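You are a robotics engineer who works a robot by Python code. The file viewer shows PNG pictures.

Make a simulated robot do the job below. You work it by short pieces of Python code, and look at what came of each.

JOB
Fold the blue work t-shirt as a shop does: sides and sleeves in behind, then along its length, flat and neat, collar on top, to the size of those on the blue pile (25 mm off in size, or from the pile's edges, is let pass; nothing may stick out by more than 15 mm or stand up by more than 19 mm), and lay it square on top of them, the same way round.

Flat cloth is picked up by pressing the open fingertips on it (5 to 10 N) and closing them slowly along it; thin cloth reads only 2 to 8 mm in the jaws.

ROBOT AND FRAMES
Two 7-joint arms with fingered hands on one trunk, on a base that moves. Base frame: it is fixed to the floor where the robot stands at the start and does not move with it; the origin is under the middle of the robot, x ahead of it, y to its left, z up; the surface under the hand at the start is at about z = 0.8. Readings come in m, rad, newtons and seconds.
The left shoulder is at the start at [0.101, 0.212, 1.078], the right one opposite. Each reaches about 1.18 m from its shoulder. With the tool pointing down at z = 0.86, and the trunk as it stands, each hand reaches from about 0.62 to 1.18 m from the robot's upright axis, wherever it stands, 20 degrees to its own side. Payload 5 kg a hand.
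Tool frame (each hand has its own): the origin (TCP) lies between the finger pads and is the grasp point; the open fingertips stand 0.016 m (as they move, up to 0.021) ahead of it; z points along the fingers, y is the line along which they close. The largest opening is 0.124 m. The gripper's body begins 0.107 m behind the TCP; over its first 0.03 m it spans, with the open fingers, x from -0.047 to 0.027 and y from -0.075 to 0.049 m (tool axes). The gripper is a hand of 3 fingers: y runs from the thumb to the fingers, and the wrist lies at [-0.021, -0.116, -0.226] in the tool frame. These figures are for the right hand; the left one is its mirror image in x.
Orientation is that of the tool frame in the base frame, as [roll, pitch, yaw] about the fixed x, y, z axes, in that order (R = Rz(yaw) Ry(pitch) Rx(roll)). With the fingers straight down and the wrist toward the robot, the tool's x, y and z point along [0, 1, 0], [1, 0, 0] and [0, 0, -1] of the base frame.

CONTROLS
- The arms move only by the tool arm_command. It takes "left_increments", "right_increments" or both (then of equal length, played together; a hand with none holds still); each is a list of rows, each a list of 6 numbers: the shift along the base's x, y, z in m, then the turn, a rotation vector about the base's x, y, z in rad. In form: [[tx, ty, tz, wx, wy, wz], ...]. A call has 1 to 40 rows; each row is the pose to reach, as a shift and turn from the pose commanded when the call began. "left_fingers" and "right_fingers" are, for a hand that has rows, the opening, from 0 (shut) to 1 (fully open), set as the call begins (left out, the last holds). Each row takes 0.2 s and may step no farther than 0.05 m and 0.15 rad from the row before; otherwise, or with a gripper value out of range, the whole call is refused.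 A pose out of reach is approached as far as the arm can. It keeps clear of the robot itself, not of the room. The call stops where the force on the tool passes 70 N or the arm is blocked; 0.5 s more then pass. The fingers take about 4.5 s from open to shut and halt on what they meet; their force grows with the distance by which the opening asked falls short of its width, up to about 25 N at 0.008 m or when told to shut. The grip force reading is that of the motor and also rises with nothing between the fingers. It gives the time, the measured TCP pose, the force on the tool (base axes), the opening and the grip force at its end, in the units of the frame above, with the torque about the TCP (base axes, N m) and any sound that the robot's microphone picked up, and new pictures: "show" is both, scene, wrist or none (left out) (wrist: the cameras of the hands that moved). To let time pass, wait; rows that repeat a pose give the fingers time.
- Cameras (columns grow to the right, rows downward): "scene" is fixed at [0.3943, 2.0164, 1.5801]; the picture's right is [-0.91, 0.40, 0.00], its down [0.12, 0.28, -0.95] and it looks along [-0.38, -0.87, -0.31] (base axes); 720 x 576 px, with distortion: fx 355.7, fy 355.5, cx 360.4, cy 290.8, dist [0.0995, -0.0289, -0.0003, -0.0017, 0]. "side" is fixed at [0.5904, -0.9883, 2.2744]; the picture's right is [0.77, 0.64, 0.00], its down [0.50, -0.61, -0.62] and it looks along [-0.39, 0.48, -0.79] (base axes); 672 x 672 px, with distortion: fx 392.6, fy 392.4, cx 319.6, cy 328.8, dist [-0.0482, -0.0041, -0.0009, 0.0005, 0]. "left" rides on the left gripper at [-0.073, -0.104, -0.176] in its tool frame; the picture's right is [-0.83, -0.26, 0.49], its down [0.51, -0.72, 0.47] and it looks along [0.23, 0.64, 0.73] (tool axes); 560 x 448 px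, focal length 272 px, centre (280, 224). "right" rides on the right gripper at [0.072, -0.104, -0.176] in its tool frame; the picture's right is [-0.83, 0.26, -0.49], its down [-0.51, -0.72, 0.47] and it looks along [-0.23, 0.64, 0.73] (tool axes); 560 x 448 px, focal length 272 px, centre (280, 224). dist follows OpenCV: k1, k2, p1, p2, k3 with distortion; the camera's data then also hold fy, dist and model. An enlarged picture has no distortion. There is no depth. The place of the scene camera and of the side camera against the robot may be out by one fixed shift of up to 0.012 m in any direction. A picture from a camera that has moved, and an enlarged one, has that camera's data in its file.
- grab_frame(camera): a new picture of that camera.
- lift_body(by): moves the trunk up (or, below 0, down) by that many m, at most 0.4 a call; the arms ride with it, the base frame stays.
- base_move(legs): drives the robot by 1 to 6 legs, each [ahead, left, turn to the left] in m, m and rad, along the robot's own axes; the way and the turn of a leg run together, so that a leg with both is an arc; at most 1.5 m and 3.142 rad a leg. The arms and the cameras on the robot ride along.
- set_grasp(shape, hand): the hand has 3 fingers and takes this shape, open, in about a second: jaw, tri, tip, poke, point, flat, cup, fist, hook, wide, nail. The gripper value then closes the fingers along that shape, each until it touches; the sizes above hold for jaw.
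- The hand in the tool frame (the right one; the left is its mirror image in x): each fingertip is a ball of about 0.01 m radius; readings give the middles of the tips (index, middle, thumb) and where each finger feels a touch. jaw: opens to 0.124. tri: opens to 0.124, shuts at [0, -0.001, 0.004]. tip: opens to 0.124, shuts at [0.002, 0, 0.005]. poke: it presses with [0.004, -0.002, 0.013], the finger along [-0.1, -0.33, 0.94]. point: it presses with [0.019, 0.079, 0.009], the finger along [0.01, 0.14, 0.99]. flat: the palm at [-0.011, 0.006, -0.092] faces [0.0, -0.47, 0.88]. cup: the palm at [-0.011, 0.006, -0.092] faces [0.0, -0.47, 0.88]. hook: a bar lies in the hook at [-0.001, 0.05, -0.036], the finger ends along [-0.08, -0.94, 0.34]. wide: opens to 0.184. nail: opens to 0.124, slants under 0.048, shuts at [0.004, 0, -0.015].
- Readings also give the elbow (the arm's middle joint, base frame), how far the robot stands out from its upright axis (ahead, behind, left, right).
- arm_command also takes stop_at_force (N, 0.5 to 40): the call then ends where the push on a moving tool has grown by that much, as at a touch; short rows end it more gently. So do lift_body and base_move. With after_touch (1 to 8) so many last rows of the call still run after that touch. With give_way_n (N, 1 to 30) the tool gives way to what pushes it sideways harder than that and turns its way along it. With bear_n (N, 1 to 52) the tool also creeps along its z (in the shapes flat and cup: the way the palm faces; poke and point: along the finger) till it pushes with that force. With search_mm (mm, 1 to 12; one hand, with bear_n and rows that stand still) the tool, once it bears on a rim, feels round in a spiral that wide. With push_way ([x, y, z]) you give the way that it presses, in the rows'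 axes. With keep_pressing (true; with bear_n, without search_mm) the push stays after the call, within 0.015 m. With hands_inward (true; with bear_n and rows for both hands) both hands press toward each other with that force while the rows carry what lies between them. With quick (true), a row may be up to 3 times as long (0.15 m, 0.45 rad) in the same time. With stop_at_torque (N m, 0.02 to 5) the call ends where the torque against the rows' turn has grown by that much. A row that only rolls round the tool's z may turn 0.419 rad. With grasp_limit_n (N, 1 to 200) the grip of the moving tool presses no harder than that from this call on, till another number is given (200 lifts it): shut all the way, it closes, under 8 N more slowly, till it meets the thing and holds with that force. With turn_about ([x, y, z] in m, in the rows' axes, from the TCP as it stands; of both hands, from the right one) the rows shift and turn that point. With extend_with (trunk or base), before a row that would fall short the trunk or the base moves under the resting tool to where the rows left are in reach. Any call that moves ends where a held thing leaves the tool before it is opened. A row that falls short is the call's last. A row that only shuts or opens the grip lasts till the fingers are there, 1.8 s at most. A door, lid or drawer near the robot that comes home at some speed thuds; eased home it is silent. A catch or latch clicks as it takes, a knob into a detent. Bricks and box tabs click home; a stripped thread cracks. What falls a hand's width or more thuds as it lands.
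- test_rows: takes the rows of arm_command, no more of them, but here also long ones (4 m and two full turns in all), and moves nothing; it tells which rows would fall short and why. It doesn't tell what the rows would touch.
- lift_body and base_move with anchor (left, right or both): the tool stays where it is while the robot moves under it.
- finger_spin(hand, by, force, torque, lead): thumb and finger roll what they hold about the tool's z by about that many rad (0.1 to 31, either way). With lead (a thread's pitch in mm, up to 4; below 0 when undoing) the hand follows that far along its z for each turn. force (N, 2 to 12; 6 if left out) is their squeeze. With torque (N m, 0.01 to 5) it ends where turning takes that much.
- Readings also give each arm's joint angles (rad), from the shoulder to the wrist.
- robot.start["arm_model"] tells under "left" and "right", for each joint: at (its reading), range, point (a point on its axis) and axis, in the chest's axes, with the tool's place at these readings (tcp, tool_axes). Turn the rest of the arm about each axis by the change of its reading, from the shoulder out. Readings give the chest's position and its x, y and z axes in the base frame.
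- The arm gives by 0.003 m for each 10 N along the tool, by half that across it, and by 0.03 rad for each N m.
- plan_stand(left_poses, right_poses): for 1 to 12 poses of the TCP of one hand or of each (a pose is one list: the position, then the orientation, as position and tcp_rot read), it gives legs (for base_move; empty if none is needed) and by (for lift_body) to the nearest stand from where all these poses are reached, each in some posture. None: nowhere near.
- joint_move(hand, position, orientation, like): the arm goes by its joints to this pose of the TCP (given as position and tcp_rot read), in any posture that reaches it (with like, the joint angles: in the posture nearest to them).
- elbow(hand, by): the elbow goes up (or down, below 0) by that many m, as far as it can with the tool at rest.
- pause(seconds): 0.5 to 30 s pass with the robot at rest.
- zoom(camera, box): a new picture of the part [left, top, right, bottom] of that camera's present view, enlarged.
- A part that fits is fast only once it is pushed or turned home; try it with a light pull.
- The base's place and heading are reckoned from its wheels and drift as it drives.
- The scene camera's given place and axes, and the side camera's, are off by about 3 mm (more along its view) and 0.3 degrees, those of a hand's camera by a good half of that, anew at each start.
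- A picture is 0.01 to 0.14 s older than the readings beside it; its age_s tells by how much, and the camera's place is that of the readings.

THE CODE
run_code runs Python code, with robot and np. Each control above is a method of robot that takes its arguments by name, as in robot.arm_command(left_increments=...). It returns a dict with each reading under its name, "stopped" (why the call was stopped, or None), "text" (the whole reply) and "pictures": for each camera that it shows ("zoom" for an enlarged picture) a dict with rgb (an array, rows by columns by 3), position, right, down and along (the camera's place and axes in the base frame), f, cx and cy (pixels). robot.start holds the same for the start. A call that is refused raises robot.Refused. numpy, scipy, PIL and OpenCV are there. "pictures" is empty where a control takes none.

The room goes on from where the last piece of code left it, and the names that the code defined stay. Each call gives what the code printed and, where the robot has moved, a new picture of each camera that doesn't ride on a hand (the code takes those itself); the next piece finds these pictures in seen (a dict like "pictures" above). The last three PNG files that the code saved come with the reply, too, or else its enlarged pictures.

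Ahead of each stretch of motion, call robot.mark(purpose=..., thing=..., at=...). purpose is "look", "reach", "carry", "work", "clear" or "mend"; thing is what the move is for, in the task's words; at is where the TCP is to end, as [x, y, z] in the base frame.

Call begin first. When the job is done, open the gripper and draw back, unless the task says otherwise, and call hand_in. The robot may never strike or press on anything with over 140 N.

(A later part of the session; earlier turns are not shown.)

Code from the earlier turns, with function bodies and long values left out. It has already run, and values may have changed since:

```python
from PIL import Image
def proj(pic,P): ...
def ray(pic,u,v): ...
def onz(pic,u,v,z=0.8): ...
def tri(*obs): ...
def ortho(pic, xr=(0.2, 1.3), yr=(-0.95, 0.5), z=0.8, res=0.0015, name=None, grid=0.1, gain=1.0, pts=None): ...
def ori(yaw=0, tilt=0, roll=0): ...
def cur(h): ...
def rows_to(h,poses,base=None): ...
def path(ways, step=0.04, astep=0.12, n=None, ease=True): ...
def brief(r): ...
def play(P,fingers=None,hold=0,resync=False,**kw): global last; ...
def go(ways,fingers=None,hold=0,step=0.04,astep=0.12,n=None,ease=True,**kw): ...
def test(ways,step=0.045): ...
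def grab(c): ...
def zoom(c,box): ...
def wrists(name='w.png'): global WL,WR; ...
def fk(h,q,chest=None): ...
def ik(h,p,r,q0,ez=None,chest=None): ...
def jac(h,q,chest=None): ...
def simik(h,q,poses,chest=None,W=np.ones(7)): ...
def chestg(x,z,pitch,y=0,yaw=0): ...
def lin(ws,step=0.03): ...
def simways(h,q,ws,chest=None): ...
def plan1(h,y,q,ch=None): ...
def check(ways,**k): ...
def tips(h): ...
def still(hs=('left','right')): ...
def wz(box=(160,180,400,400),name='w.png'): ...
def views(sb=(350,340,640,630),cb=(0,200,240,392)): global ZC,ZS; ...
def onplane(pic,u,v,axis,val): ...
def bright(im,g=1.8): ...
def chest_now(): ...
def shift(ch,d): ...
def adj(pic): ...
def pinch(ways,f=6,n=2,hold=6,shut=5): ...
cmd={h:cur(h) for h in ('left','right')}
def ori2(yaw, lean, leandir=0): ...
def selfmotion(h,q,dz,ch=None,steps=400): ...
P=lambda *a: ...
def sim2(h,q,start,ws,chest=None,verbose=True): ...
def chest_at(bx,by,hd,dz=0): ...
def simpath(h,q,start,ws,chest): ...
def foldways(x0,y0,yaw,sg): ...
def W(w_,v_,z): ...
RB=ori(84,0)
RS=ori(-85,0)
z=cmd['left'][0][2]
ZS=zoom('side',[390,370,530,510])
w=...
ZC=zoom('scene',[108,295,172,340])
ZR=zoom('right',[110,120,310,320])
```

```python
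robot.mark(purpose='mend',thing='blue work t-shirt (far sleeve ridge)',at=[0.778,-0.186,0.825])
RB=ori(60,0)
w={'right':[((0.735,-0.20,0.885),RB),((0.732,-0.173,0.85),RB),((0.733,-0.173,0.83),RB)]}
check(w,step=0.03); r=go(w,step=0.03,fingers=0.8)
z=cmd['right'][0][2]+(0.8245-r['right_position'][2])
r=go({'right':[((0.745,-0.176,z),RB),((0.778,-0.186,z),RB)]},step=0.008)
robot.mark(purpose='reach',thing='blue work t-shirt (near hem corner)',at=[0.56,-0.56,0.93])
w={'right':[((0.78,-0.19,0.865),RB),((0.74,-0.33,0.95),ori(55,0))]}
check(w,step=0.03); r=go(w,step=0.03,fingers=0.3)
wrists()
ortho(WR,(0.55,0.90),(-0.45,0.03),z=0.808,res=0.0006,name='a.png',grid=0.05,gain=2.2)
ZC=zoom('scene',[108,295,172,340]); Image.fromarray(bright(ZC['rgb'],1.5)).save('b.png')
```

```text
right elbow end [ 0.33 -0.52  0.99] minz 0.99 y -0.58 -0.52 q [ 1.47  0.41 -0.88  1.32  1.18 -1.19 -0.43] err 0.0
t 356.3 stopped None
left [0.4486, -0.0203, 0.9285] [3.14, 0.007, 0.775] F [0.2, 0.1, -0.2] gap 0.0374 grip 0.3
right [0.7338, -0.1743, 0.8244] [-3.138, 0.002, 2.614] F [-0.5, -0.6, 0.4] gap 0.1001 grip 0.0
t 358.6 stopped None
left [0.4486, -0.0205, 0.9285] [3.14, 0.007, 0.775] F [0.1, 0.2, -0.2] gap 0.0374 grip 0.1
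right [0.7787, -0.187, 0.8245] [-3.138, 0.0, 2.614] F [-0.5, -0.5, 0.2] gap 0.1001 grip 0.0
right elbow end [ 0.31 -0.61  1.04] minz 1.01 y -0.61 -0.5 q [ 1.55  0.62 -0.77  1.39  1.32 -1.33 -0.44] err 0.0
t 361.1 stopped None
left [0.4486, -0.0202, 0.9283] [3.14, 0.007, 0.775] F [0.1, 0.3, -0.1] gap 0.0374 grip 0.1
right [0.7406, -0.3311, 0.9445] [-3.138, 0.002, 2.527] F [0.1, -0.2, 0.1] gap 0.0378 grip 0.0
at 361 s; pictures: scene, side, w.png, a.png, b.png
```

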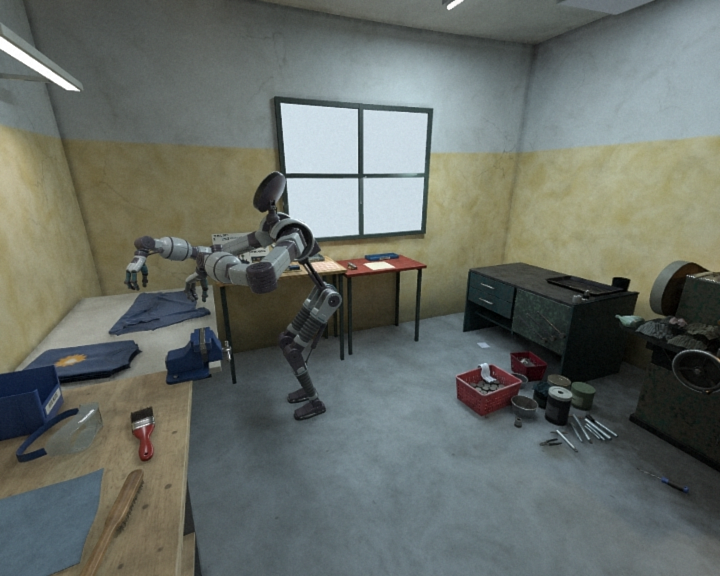

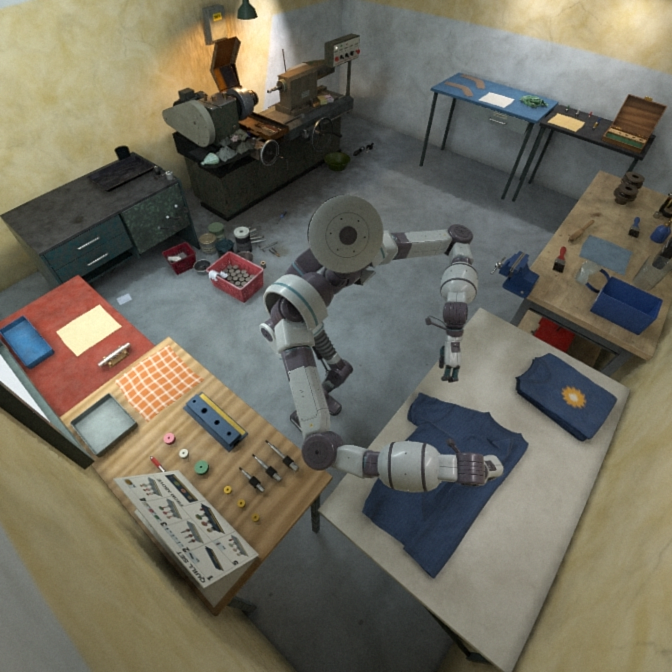

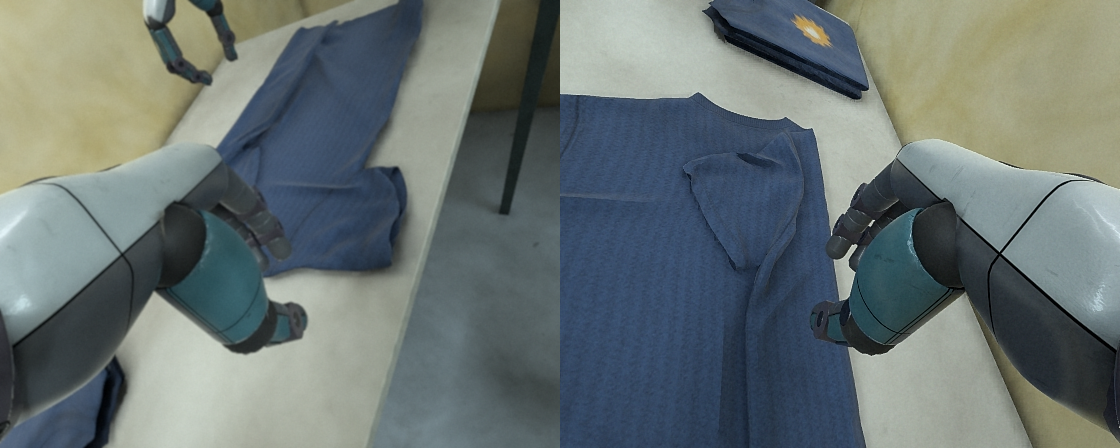

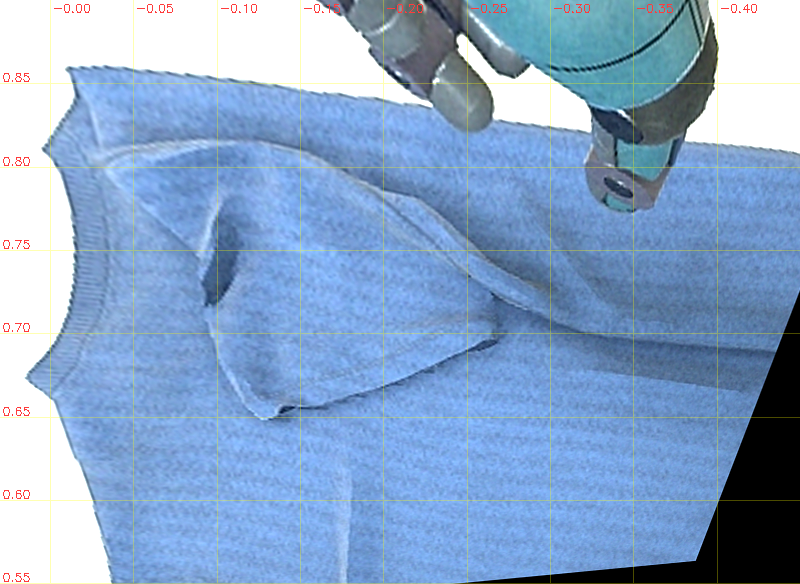

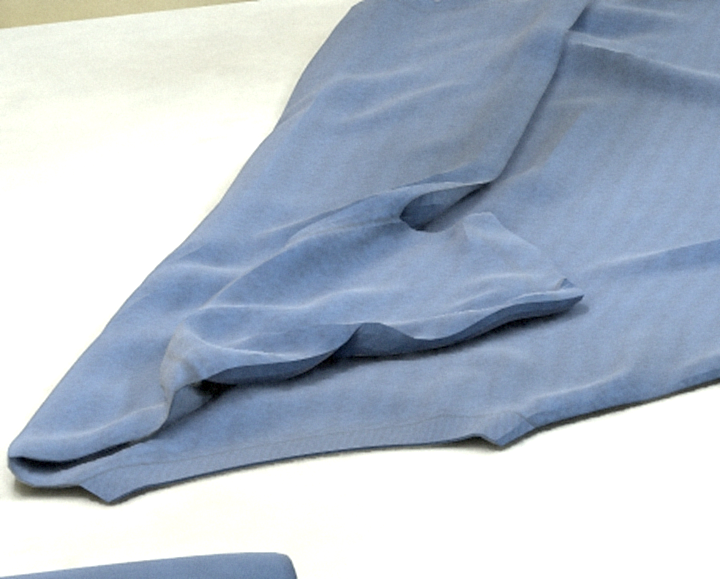

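```python
robot.mark(purpose='mend',thing='blue work t-shirt (far sleeve ridge)',at=[0.71,-0.145,0.825])
RB=ori(72,0)
w={'right':[((0.815,-0.17,0.89),RB),((0.826,-0.14,0.855),RB),((0.823,-0.138,0.832),RB)]}
check(w,step=0.03); r=go(w,step=0.03,fingers=0.55)
z=cmd['right'][0][2]+(0.8255-r['right_position'][2])
r=go({'right':[((0.805,-0.138,z),RB),((0.715,-0.143,z),RB)]},step=0.009)
wrists()
ortho(WR,(0.55,0.90),(-0.35,0.03),z=0.808,res=0.0006,name='a.png',grid=0.05,gain=2.2)
ZC=zoom('scene',[108,295,172,340]); Image.fromarray(bright(ZC['rgb'],1.5)).save('b.png')
```

```text
right elbow end [ 0.39 -0.4   1.05] minz 1.04 y -0.6 -0.4 q [ 1.66  0.15 -0.87  0.73  1.34 -1.23 -0.93] err 0.0
t 363.9 stopped None
left [0.4486, -0.0205, 0.9285] [3.14, 0.007, 0.775] F [0.2, 0.3, -0.3] gap 0.0374 grip 0.1
right [0.8244, -0.1398, 0.8264] [-3.134, 0.005, 2.822] F [-0.3, -0.7, 0.4] gap 0.0662 grip 0.1
t 367.4 stopped None
left [0.4486, -0.0204, 0.9284] [3.14, 0.007, 0.775] F [0.0, 0.3, -0.3] gap 0.0374 grip 0.0
right [0.716, -0.1449, 0.8256] [-3.134, 0.005, 2.822] F [0.1, 0.0, 0.7] gap 0.0662 grip 0.0
at 368 s; pictures: scene, side, w.png, a.png, b.png
```

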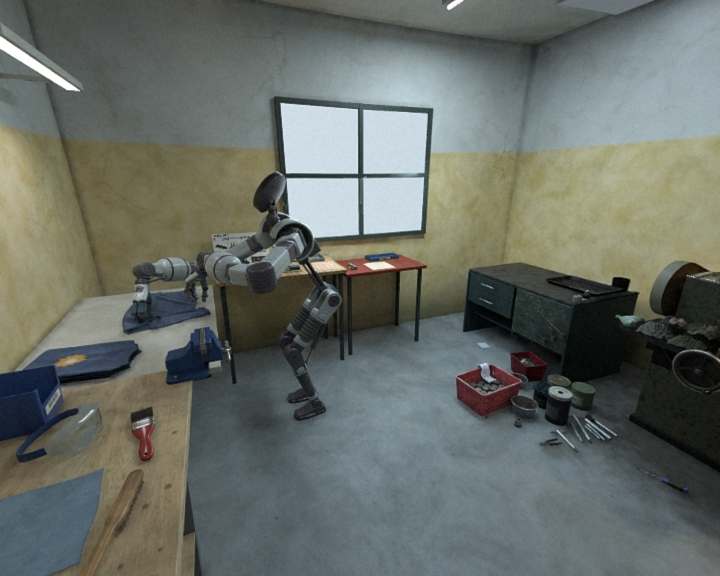

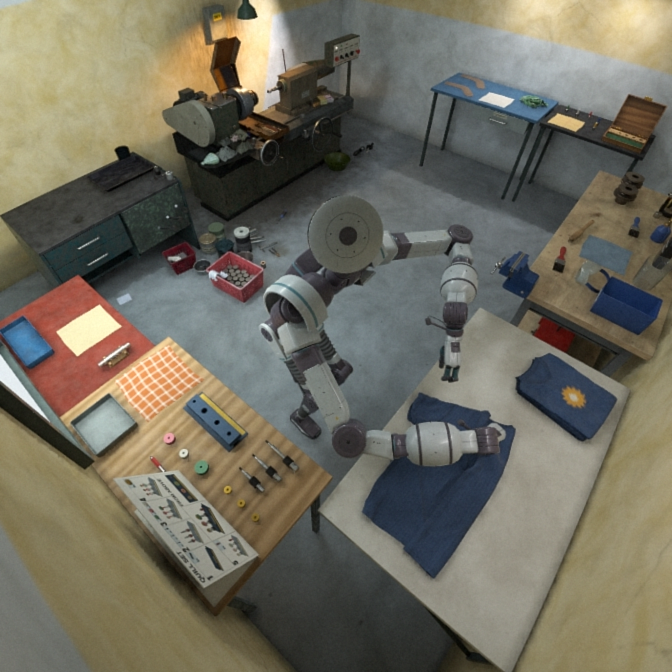

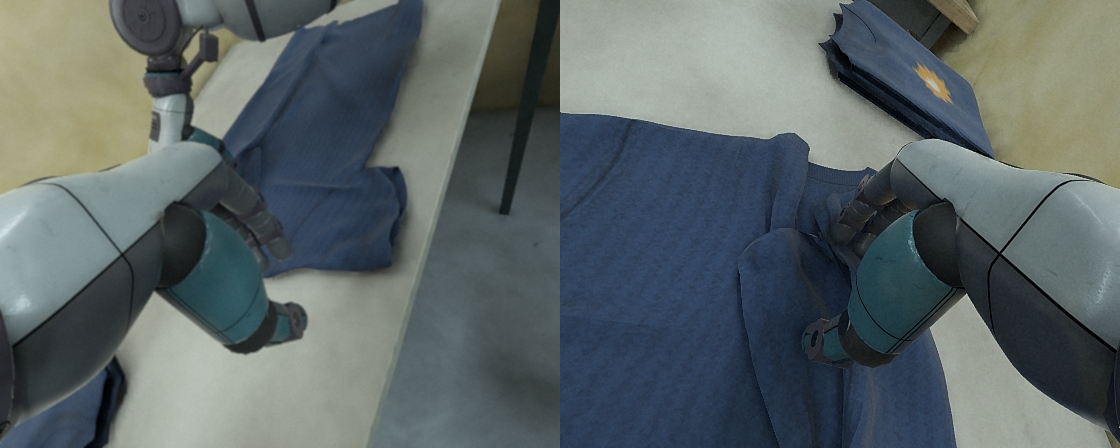

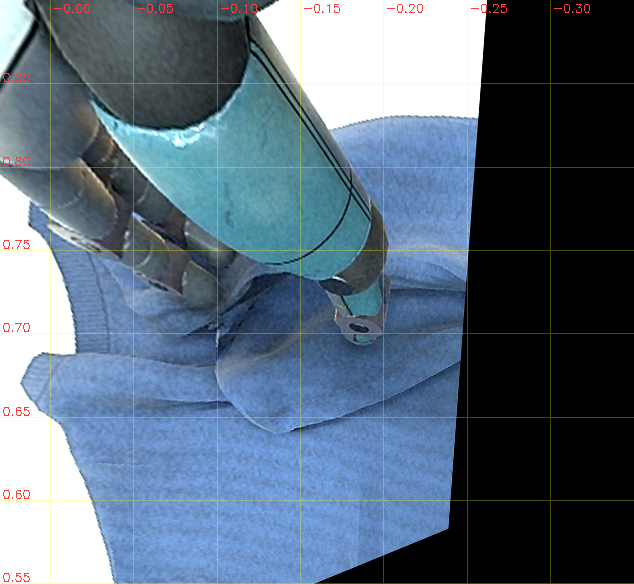

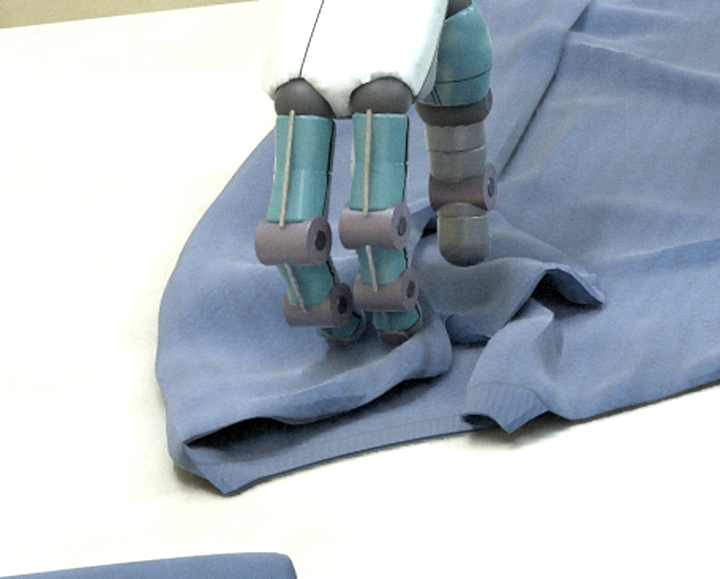

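```python
robot.mark(purpose='mend',thing='blue work t-shirt (far shoulder)',at=[0.815,-0.138,0.824])
z=cmd['right'][0][2]-0.002
r=go({'right':[((0.73,-0.143,z),RB),((0.815,-0.138,z),RB)]},step=0.009)
wrists()
ZS=zoom('side',[440,385,560,505]); Image.fromarray(bright(ZS['rgb'],1.7)).save('a.png')
ZC=zoom('scene',[104,292,172,340]); Image.fromarray(bright(ZC['rgb'],1.5)).save('b.png')
```

```text
t 371.3 stopped None
left [0.4485, -0.0205, 0.9284] [3.14, 0.007, 0.775] F [0.1, 0.3, -0.3] gap 0.0374 grip 0.1
right [0.8164, -0.1394, 0.8236] [-3.134, 0.005, 2.822] F [-0.5, -0.4, 0.3] gap 0.0666 grip 0.1
at 371 s; pictures: scene, side, w.png, a.png, b.png
```

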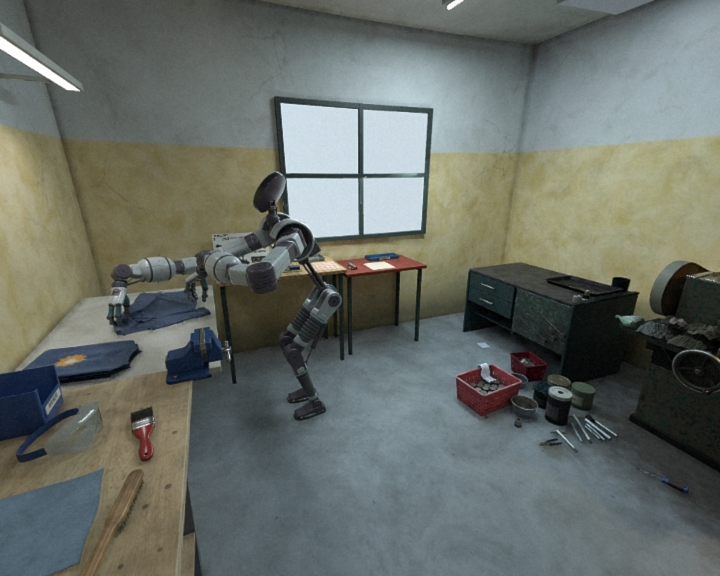

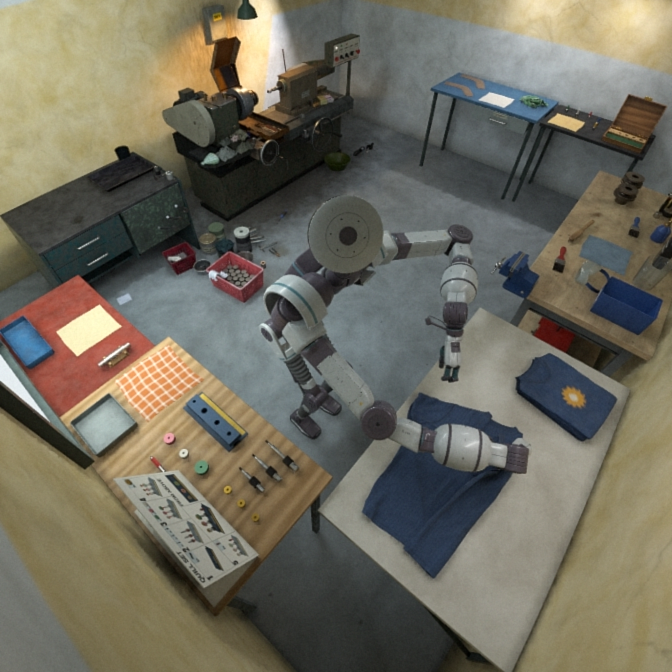

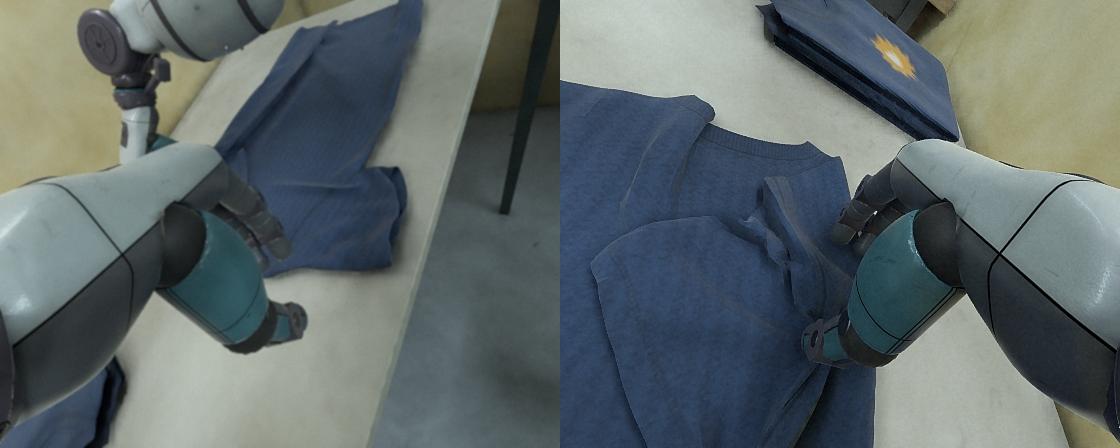

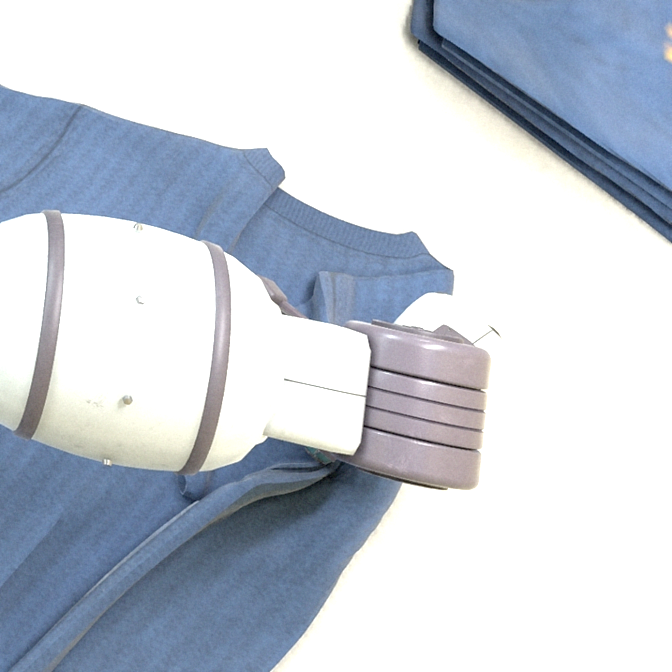

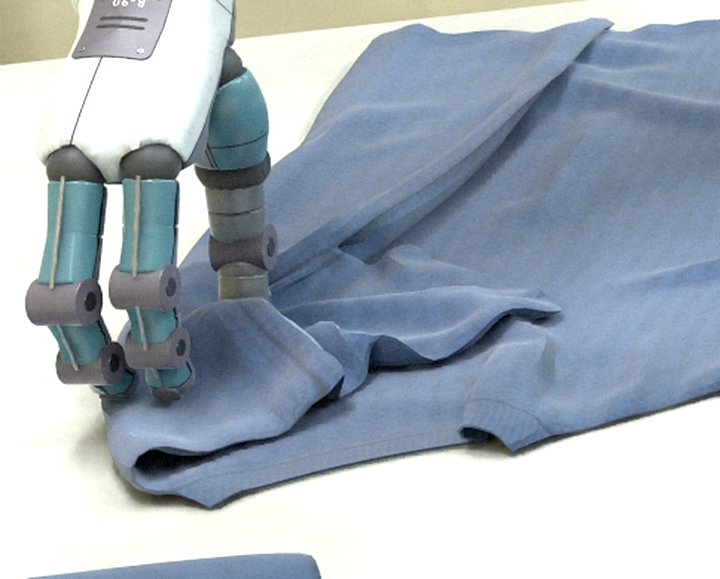

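```python
robot.mark(purpose='mend',thing='blue work t-shirt (far shoulder)',at=[0.85,-0.143,0.817])
print(tips('right'))
cmd['right']=cur('right')
r=play(still(['right']),hold=4,bear_n=6,resync=True)
p=cmd['right'][0]
r=go({'right':[(p+P(0.036,-0.003,0),ori(62,0))]},step=0.008,bear_n=6,keep_pressing=True,resync=True)
wrists()
ZS=zoom('side',[350,350,630,630]); ortho(adj(ZS),(0.35,0.95),(-0.75,0.1),z=0.805,res=0.001,name='a.png',grid=0.05,gain=1.8)
ZC=zoom('scene',[100,292,172,344]); Image.fromarray(bright(ZC['rgb'],1.5)).save('b.png')
```

```text
[[ 0.82213482 -0.09509368  0.81872438]
 [ 0.84533093 -0.10235281  0.81834286]
 [ 0.80243131 -0.18326375  0.81965193]]
t 372.7 stopped None
left [0.4484, -0.0204, 0.9286] [3.14, 0.007, 0.775] F [0.1, 0.2, -0.4] gap 0.0374 grip 0.0
right [0.8159, -0.1395, 0.8169] [-3.134, 0.005, 2.822] F [-0.1, -1.1, 3.6] gap 0.0666 grip 0.1
t 375.4 stopped None
left [0.4479, -0.0204, 0.929] [3.14, 0.007, 0.775] F [0.1, 0.3, -0.3] gap 0.0374 grip 0.1
right [0.8512, -0.1423, 0.8162] [-3.138, 0.002, 2.655] F [-1.5, -1.0, 5.5] gap 0.0684 grip 0.0
at 375 s; pictures: scene, side, w.png, a.png, b.png
```

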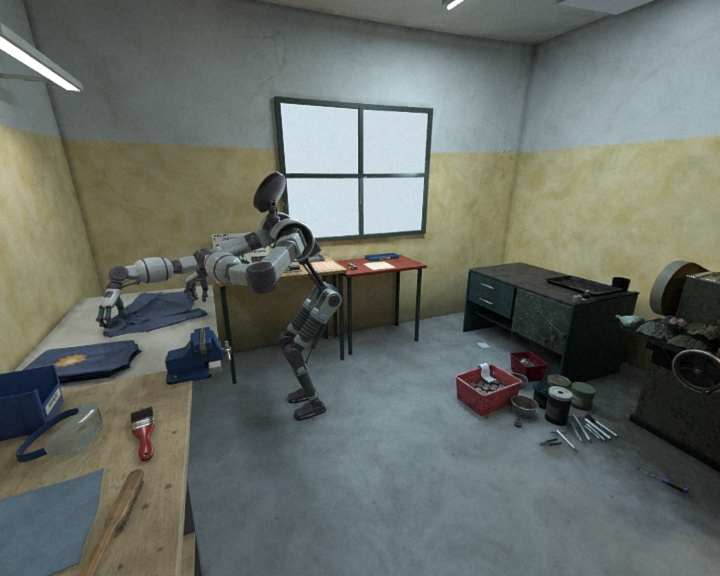

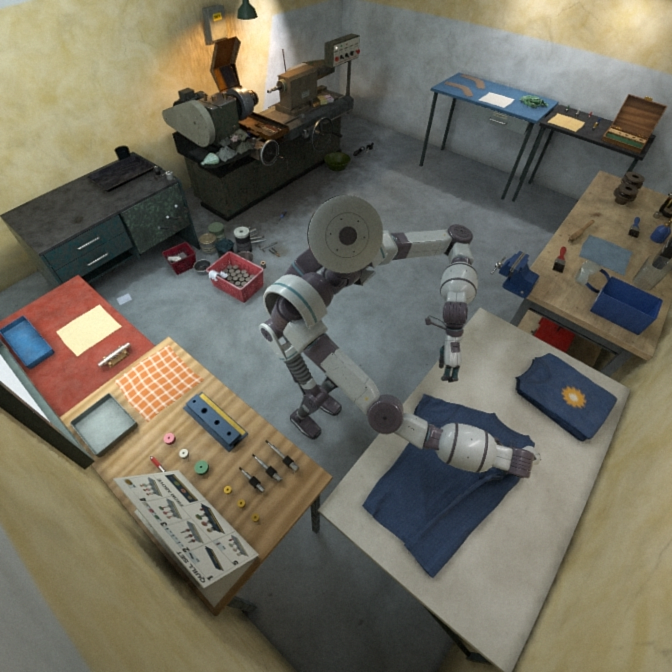

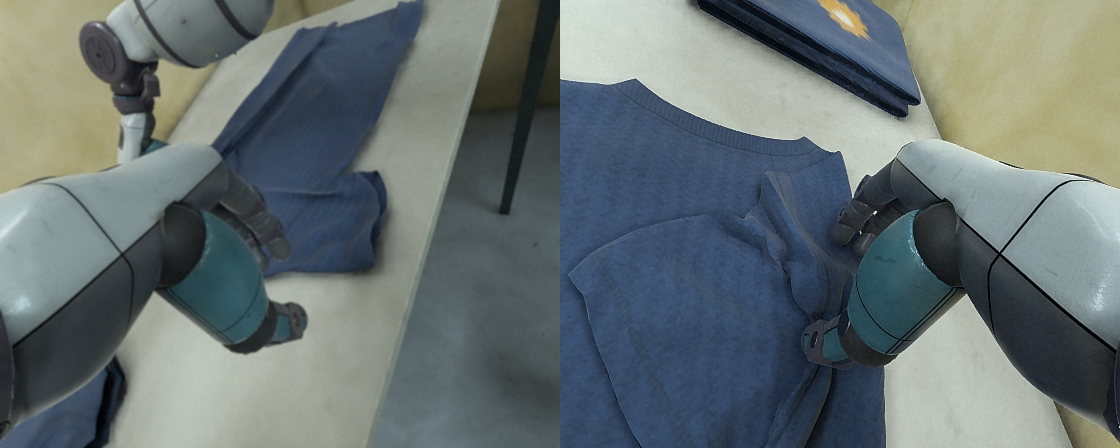

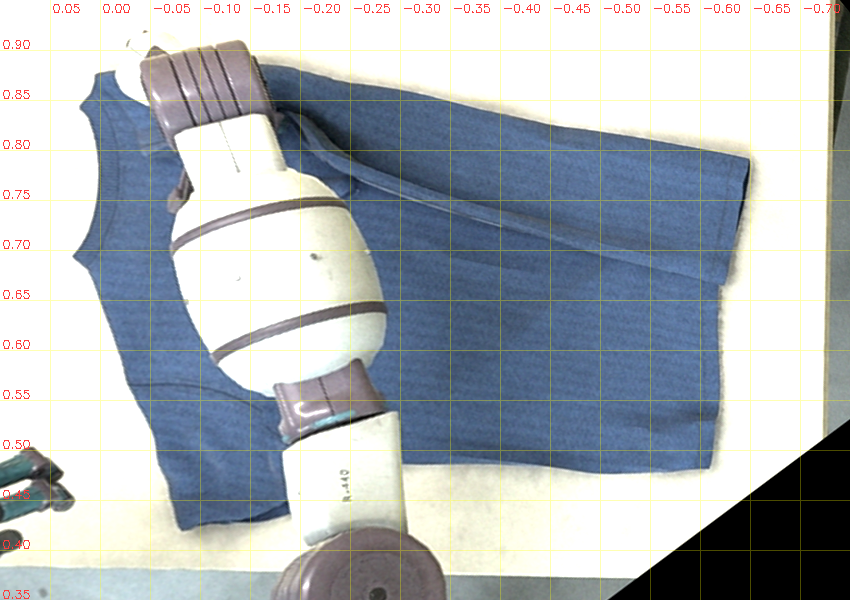

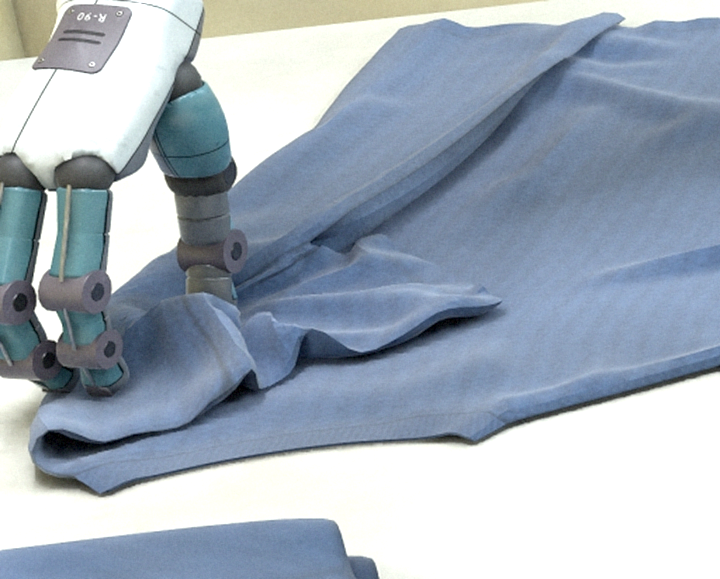

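```python
ZR=zoom('right',[0,190,160,350]); Image.fromarray(bright(ZR['rgb'],2.0)).save('c.png')
print('tip',tri((WR,9,274),(adj(ZC),502,303)))
robot.mark(purpose='clear',thing='blue work t-shirt',at=[0.66,-0.50,0.95])
cmd['right']=cur('right')
w={'right':[((0.85,-0.143,0.87),ori(62,0)),((0.79,-0.30,0.95),ori(55,0)),((0.66,-0.50,0.95),ori(40,0))],
   'left':[((0.48,-0.035,0.93),ori(-40,0)),((0.57,-0.075,0.925),ori(-30,0)),((0.665,-0.11,0.90),ori(-20,0))]}
check(w,step=0.035); r=go(w,step=0.035,fingers={'left':0.28,'right':0.25})
wrists()
ZS=zoom('side',[440,395,550,505]); Image.fromarray(bright(ZS['rgb'],1.7)).save('a.png')
ZC=zoom('scene',[104,295,168,340]); Image.fromarray(bright(ZC['rgb'],1.5)).save('b.png')
p0=robot.start['pictures']['side']; ortho(adj(p0),(0.3,1.15),(-0.8,0.2),z=0.803,res=0.0013,name='c.png',grid=0.05,gain=1.5)
```

```text
tip (array([ 0.6927, -0.1376,  0.81  ]), array([0., 0.]))
right elbow end [ 0.18 -0.73  1.05] minz 1.04 y -0.73 -0.39 q [ 1.36  0.95 -0.64  1.62  1.35 -1.27 -0.28] err 0.0
left elbow end [0.33 0.33 1.11] minz 1.11 y 0.33 0.47 q [ 1.77  0.65 -1.38  1.78  0.88 -1.17  0.84] err 0.0
t 379.6 stopped None
left [0.6635, -0.1103, 0.8981] [-3.138, 0.007, 1.211] F [-0.1, 0.2, -0.3] gap 0.0353 grip 0.1
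right [0.6612, -0.4996, 0.9469] [3.133, -0.005, 2.267] F [-0.4, -0.3, 0.2] gap 0.0306 grip 0.0
at 380 s; pictures: scene, side, a.png, b.png, c.png
```

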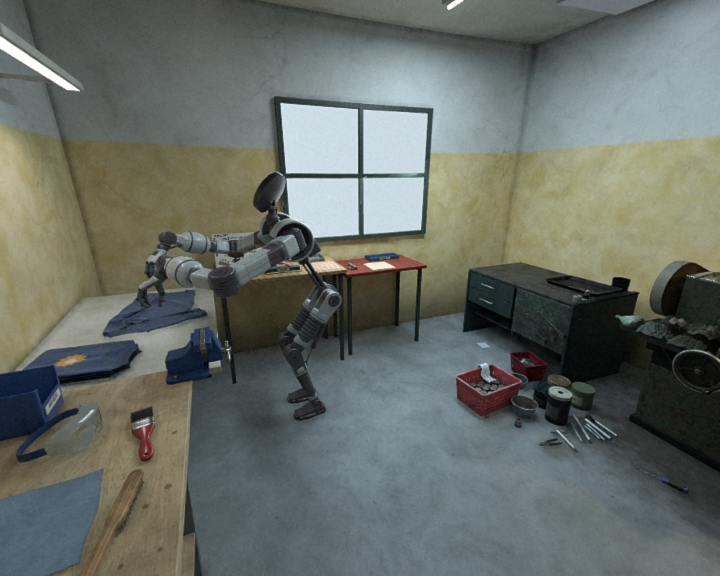

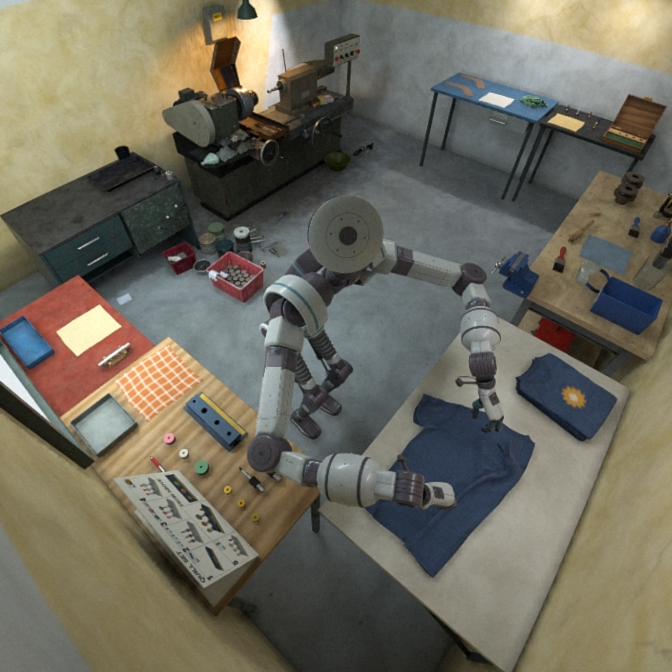

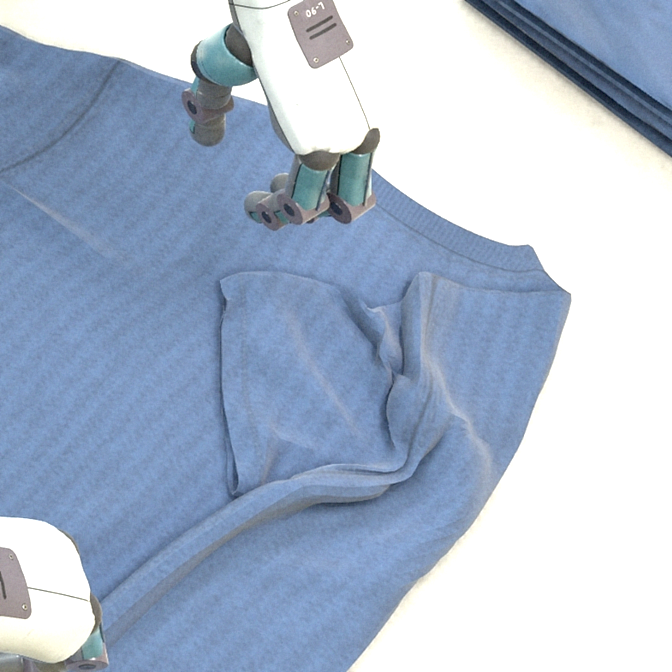

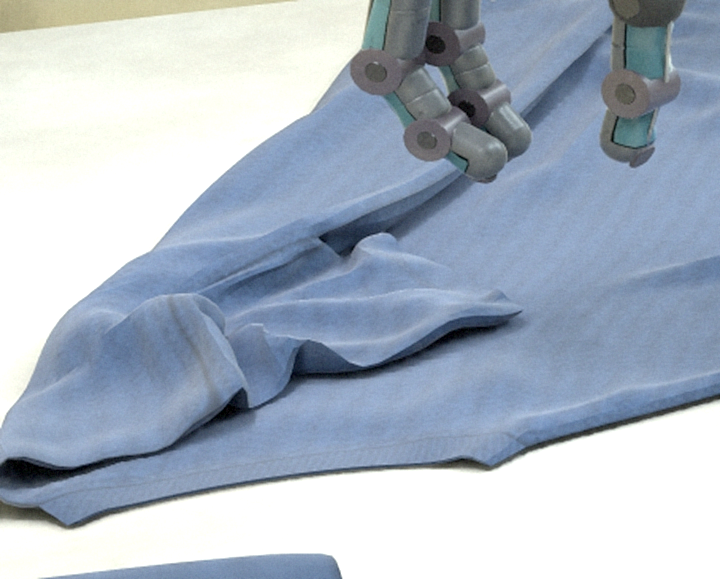

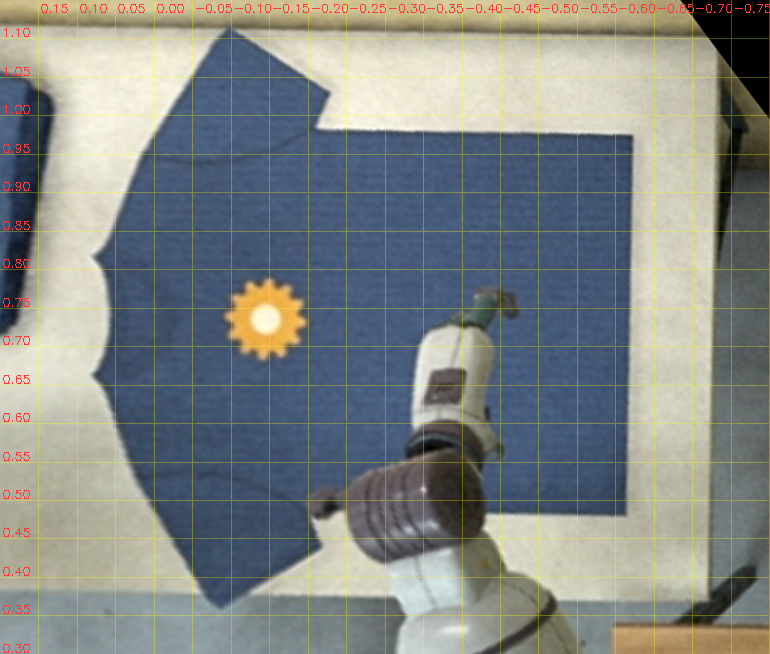

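```python
S=adj(ZS)
for n,p in dict(tip=(221,281),top1=(250,272),top2=(300,277),cuff1=(221,330),cuff2=(222,390),K=(234,495),T=(425,272),sh=(571,293),ctip=(528,245)).items(): print(n,onz(S,*p,0.81).round(4))
ZL=zoom('left',[260,200,460,400]); Image.fromarray(bright(ZL['rgb'],1.8)).save('c.png')
ortho(WL,(0.62,0.82),(-0.28,-0.05),z=0.81,res=0.0004,name='a.png',grid=0.02,gain=2.0)
ZS2=zoom('side',[350,350,630,630]); ortho(adj(ZS2),(0.35,0.95),(-0.75,0.1),z=0.805,res=0.001,name='b.png',grid=0.05,gain=1.8);
```

```text
tip [ 0.6938 -0.1373  0.81  ]
top1 [ 0.706  -0.1192  0.81  ]
top2 [ 0.7332 -0.1013  0.81  ]
cuff1 [ 0.7085 -0.1683  0.81  ]
cuff2 [ 0.7264 -0.2047  0.81  ]
K [ 0.7614 -0.2615  0.81  ]
T [ 0.7961 -0.0451  0.81  ]
sh [0.8766 0.0025 0.81  ]
ctip [0.842  0.0171 0.81  ]
at 380 s; pictures: c.png, a.png, b.png
```

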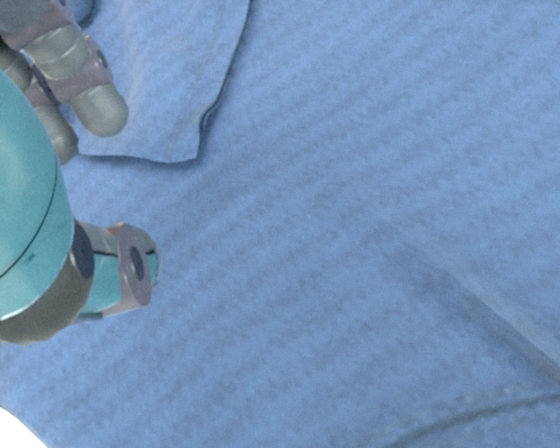

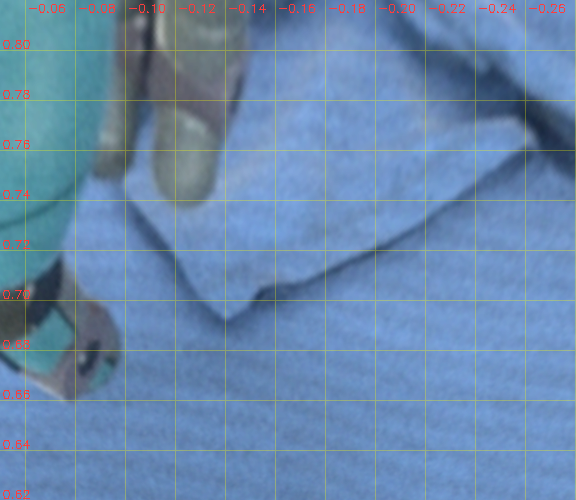

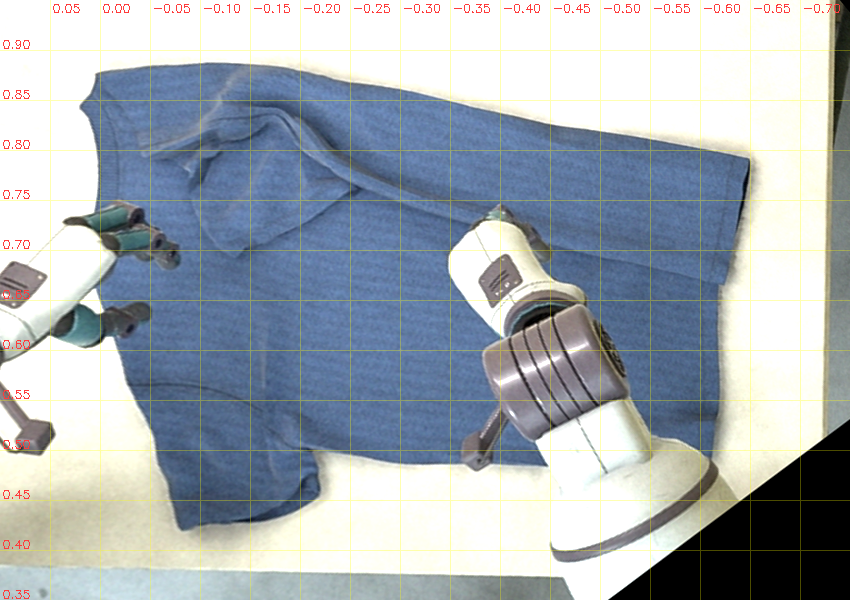

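```python
robot.mark(purpose='mend',thing='blue work t-shirt (far sleeve tip)',at=[0.703,-0.142,0.82])
RL=ori(-11,2); d=P(np.cos(np.radians(-11)),np.sin(np.radians(-11)),0)
r=go({'left':[((0.70,-0.139,0.855),RL),((0.704,-0.142,0.823),RL)]},step=0.02,fingers=0.22,hold=1)
z=cmd['left'][0][2]+(0.8195-r['left_position'][2])
p=P(0.704,-0.142,z)
rows=[(p-d*0.0135*t,RL) for t in (0,0.15,0.35,0.55,0.75,0.95,1,1,1)]
r=play({'left':[(p,RL)]*2})
r=play({'left':rows},fingers=0.0,grasp_limit_n=10)
r=go({'left':[((0.69,-0.14,0.865),RL)]},step=0.012,hold=1)
ZS=zoom('side',[440,395,550,505]); Image.fromarray(bright(ZS['rgb'],1.7)).save('a.png')
ZC=zoom('scene',[104,292,168,340]); Image.fromarray(bright(ZC['rgb'],1.5)).save('b.png')
ZR=zoom('right',[0,0,280,200]); ZL=zoom('left',[220,150,460,380]); Image.fromarray(np.hstack([bright(ZL['rgb'],1.8),bright(ZR['rgb'],1.8)])).save('c.png')
```

```text
t 381.5 stopped None
left [0.7019, -0.1418, 0.8214] [3.107, 0.007, 1.364] F [0.1, 0.3, -0.2] gap 0.0284 grip 0.1
right [0.6611, -0.4995, 0.9471] [3.133, -0.005, 2.267] F [-0.2, -0.4, 0.3] gap 0.0306 grip 0.0
t 382.2 stopped None
left [0.7021, -0.1416, 0.8194] [3.107, 0.007, 1.364] F [-0.1, 0.5, -0.1] gap 0.0284 grip 0.1
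right [0.6611, -0.4994, 0.947] [3.135, -0.005, 2.267] F [-0.2, -0.2, 0.3] gap 0.0306 grip 0.1
t 385.7 stopped None
left [0.6893, -0.1393, 0.8198] [3.107, 0.007, 1.364] F [0.3, 0.3, -0.1] gap 0.0 grip 10.1
right [0.6611, -0.4995, 0.947] [3.135, -0.005, 2.267] F [0.0, -0.4, 0.6] gap 0.0306 grip 0.1
t 388.3 stopped None
left [0.6883, -0.1402, 0.8635] [3.107, 0.007, 1.366] F [0.0, 0.4, -0.2] gap 0.0 grip 3.1
right [0.6611, -0.4995, 0.947] [3.133, -0.005, 2.267] F [-0.1, -0.3, 0.3] gap 0.0306 grip 0.1
at 388 s; pictures: scene, side, a.png, b.png, c.png
```

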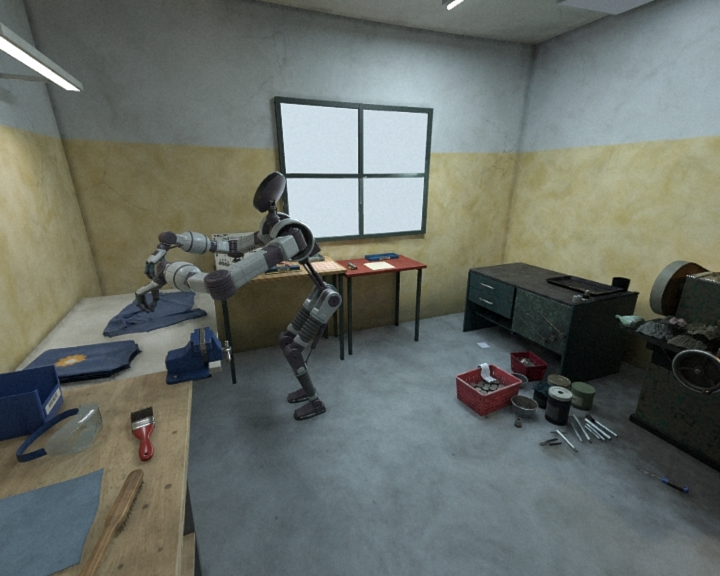

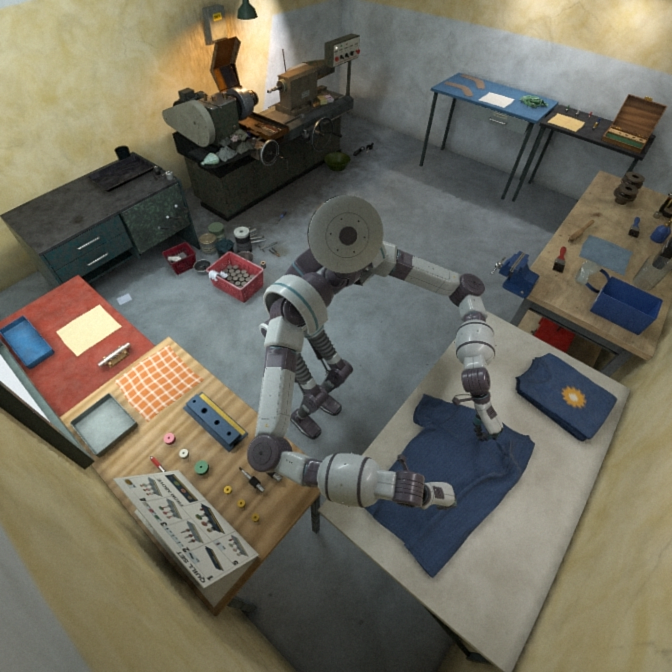

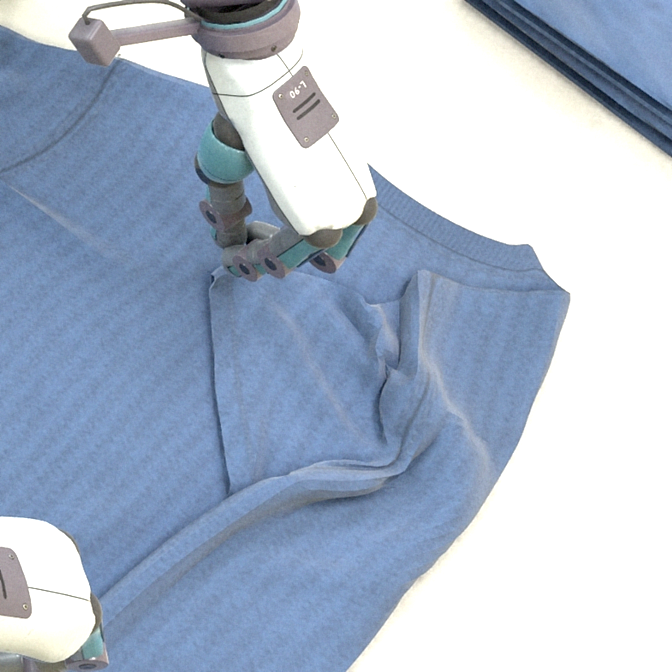

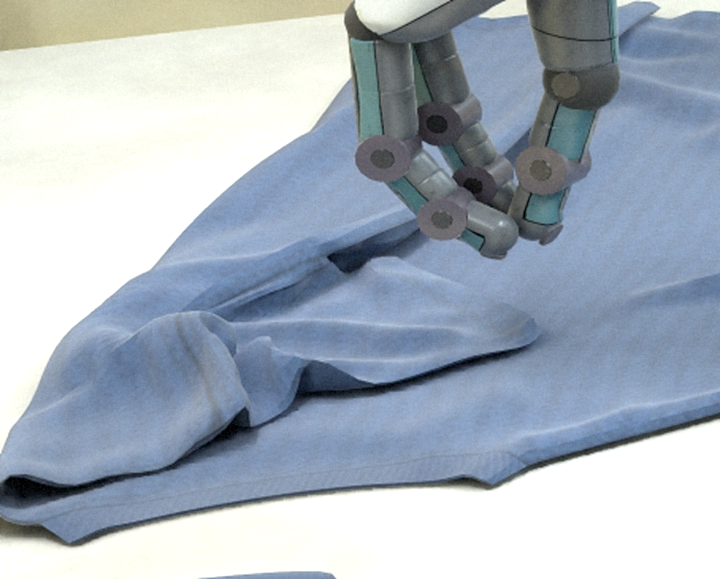

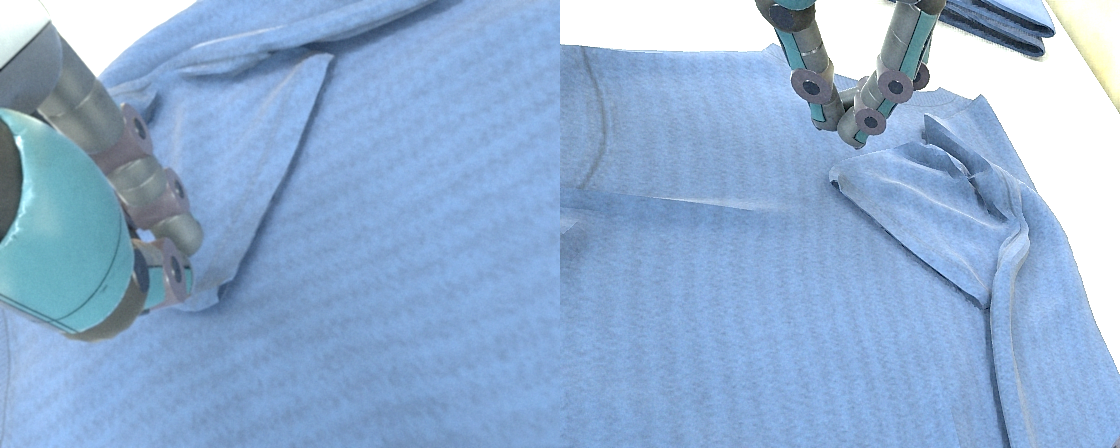

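```python
S=adj(ZS); C=adj(ZC)
print(tri((S,212,280),(C,538,340),(ZR,277,183)))
robot.mark(purpose='mend',thing='blue work t-shirt (far sleeve tip)',at=[0.70,-0.142,0.819])
RL=ori(-11,0)
r=go({'left':[((0.70,-0.141,0.85),RL)]},n=4,fingers=0.36,hold=3)
r=go({'left':[((0.70,-0.142,0.8205),RL)]},step=0.012,hold=1)
p=cmd['left'][0]
rows=[(p-d*0.012*t,RL) for t in (0,0.12,0.25,0.4,0.55,0.7,0.85,1,1,1,1)]
r=play({'left':rows},fingers=0.0,grasp_limit_n=8)
print(r['left_fingertips'])
r=go({'left':[((0.688,-0.14,0.865),RL)]},step=0.012,hold=1)
print(r['left_fingertips'])
ZS=zoom('side',[440,395,550,505]); Image.fromarray(bright(ZS['rgb'],1.7)).save('a.png')
ZC=zoom('scene',[104,292,168,340]); Image.fromarray(bright(ZC['rgb'],1.5)).save('b.png')
ZR=zoom('right',[0,0,280,200]); ZL=zoom('left',[220,150,460,380]); Image.fromarray(np.hstack([bright(ZL['rgb'],1.8),bright(ZR['rgb'],1.8)])).save('c.png')
```

```text
(array([ 0.689 , -0.1365,  0.8056]), array([0.0013, 0.0028, 0.0031]))
t 389.9 stopped None
left [0.698, -0.141, 0.8485] [3.14, 0.009, 1.365] F [-0.1, 0.1, -0.1] gap 0.0446 grip 0.1
right [0.661, -0.4994, 0.9471] [3.133, -0.005, 2.267] F [-0.1, -0.3, 0.3] gap 0.0306 grip 0.1
t 391.4 stopped None
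left [0.6978, -0.1424, 0.8191] [3.138, 0.009, 1.365] F [0.2, 0.1, 0.1] gap 0.0446 grip 0.1
right [0.661, -0.4994, 0.9469] [3.135, -0.005, 2.267] F [0.0, -0.3, 0.2] gap 0.0306 grip 0.1
t 395.9 stopped None
left [0.6864, -0.1398, 0.8186] [-3.136, 0.007, 1.365] F [0.4, 0.2, 0.2] gap 0.0 grip 7.9
right [0.6611, -0.4995, 0.947] [3.133, -0.005, 2.267] F [0.0, -0.3, 0.4] gap 0.0306 grip 0.1
[[-0.0093, 0.0047, 0.0052], [0.0157, 0.0017, 0.0057], [0.0006, -0.0064, 0.0039]]
t 397.8 stopped None
left [0.6861, -0.1397, 0.8637] [-3.136, 0.007, 1.365] F [0.0, 0.3, -0.2] gap 0.0 grip 2.5
right [0.6611, -0.4994, 0.947] [3.135, -0.005, 2.267] F [0.0, -0.3, 0.2] gap 0.0306 grip 0.1
[[-0.0085, 0.0068, 0.0048], [0.0167, 0.0048, 0.0048], [0.0007, -0.0068, 0.0035]]
at 402 s; pictures: scene, side, a.png, b.png, c.png
```

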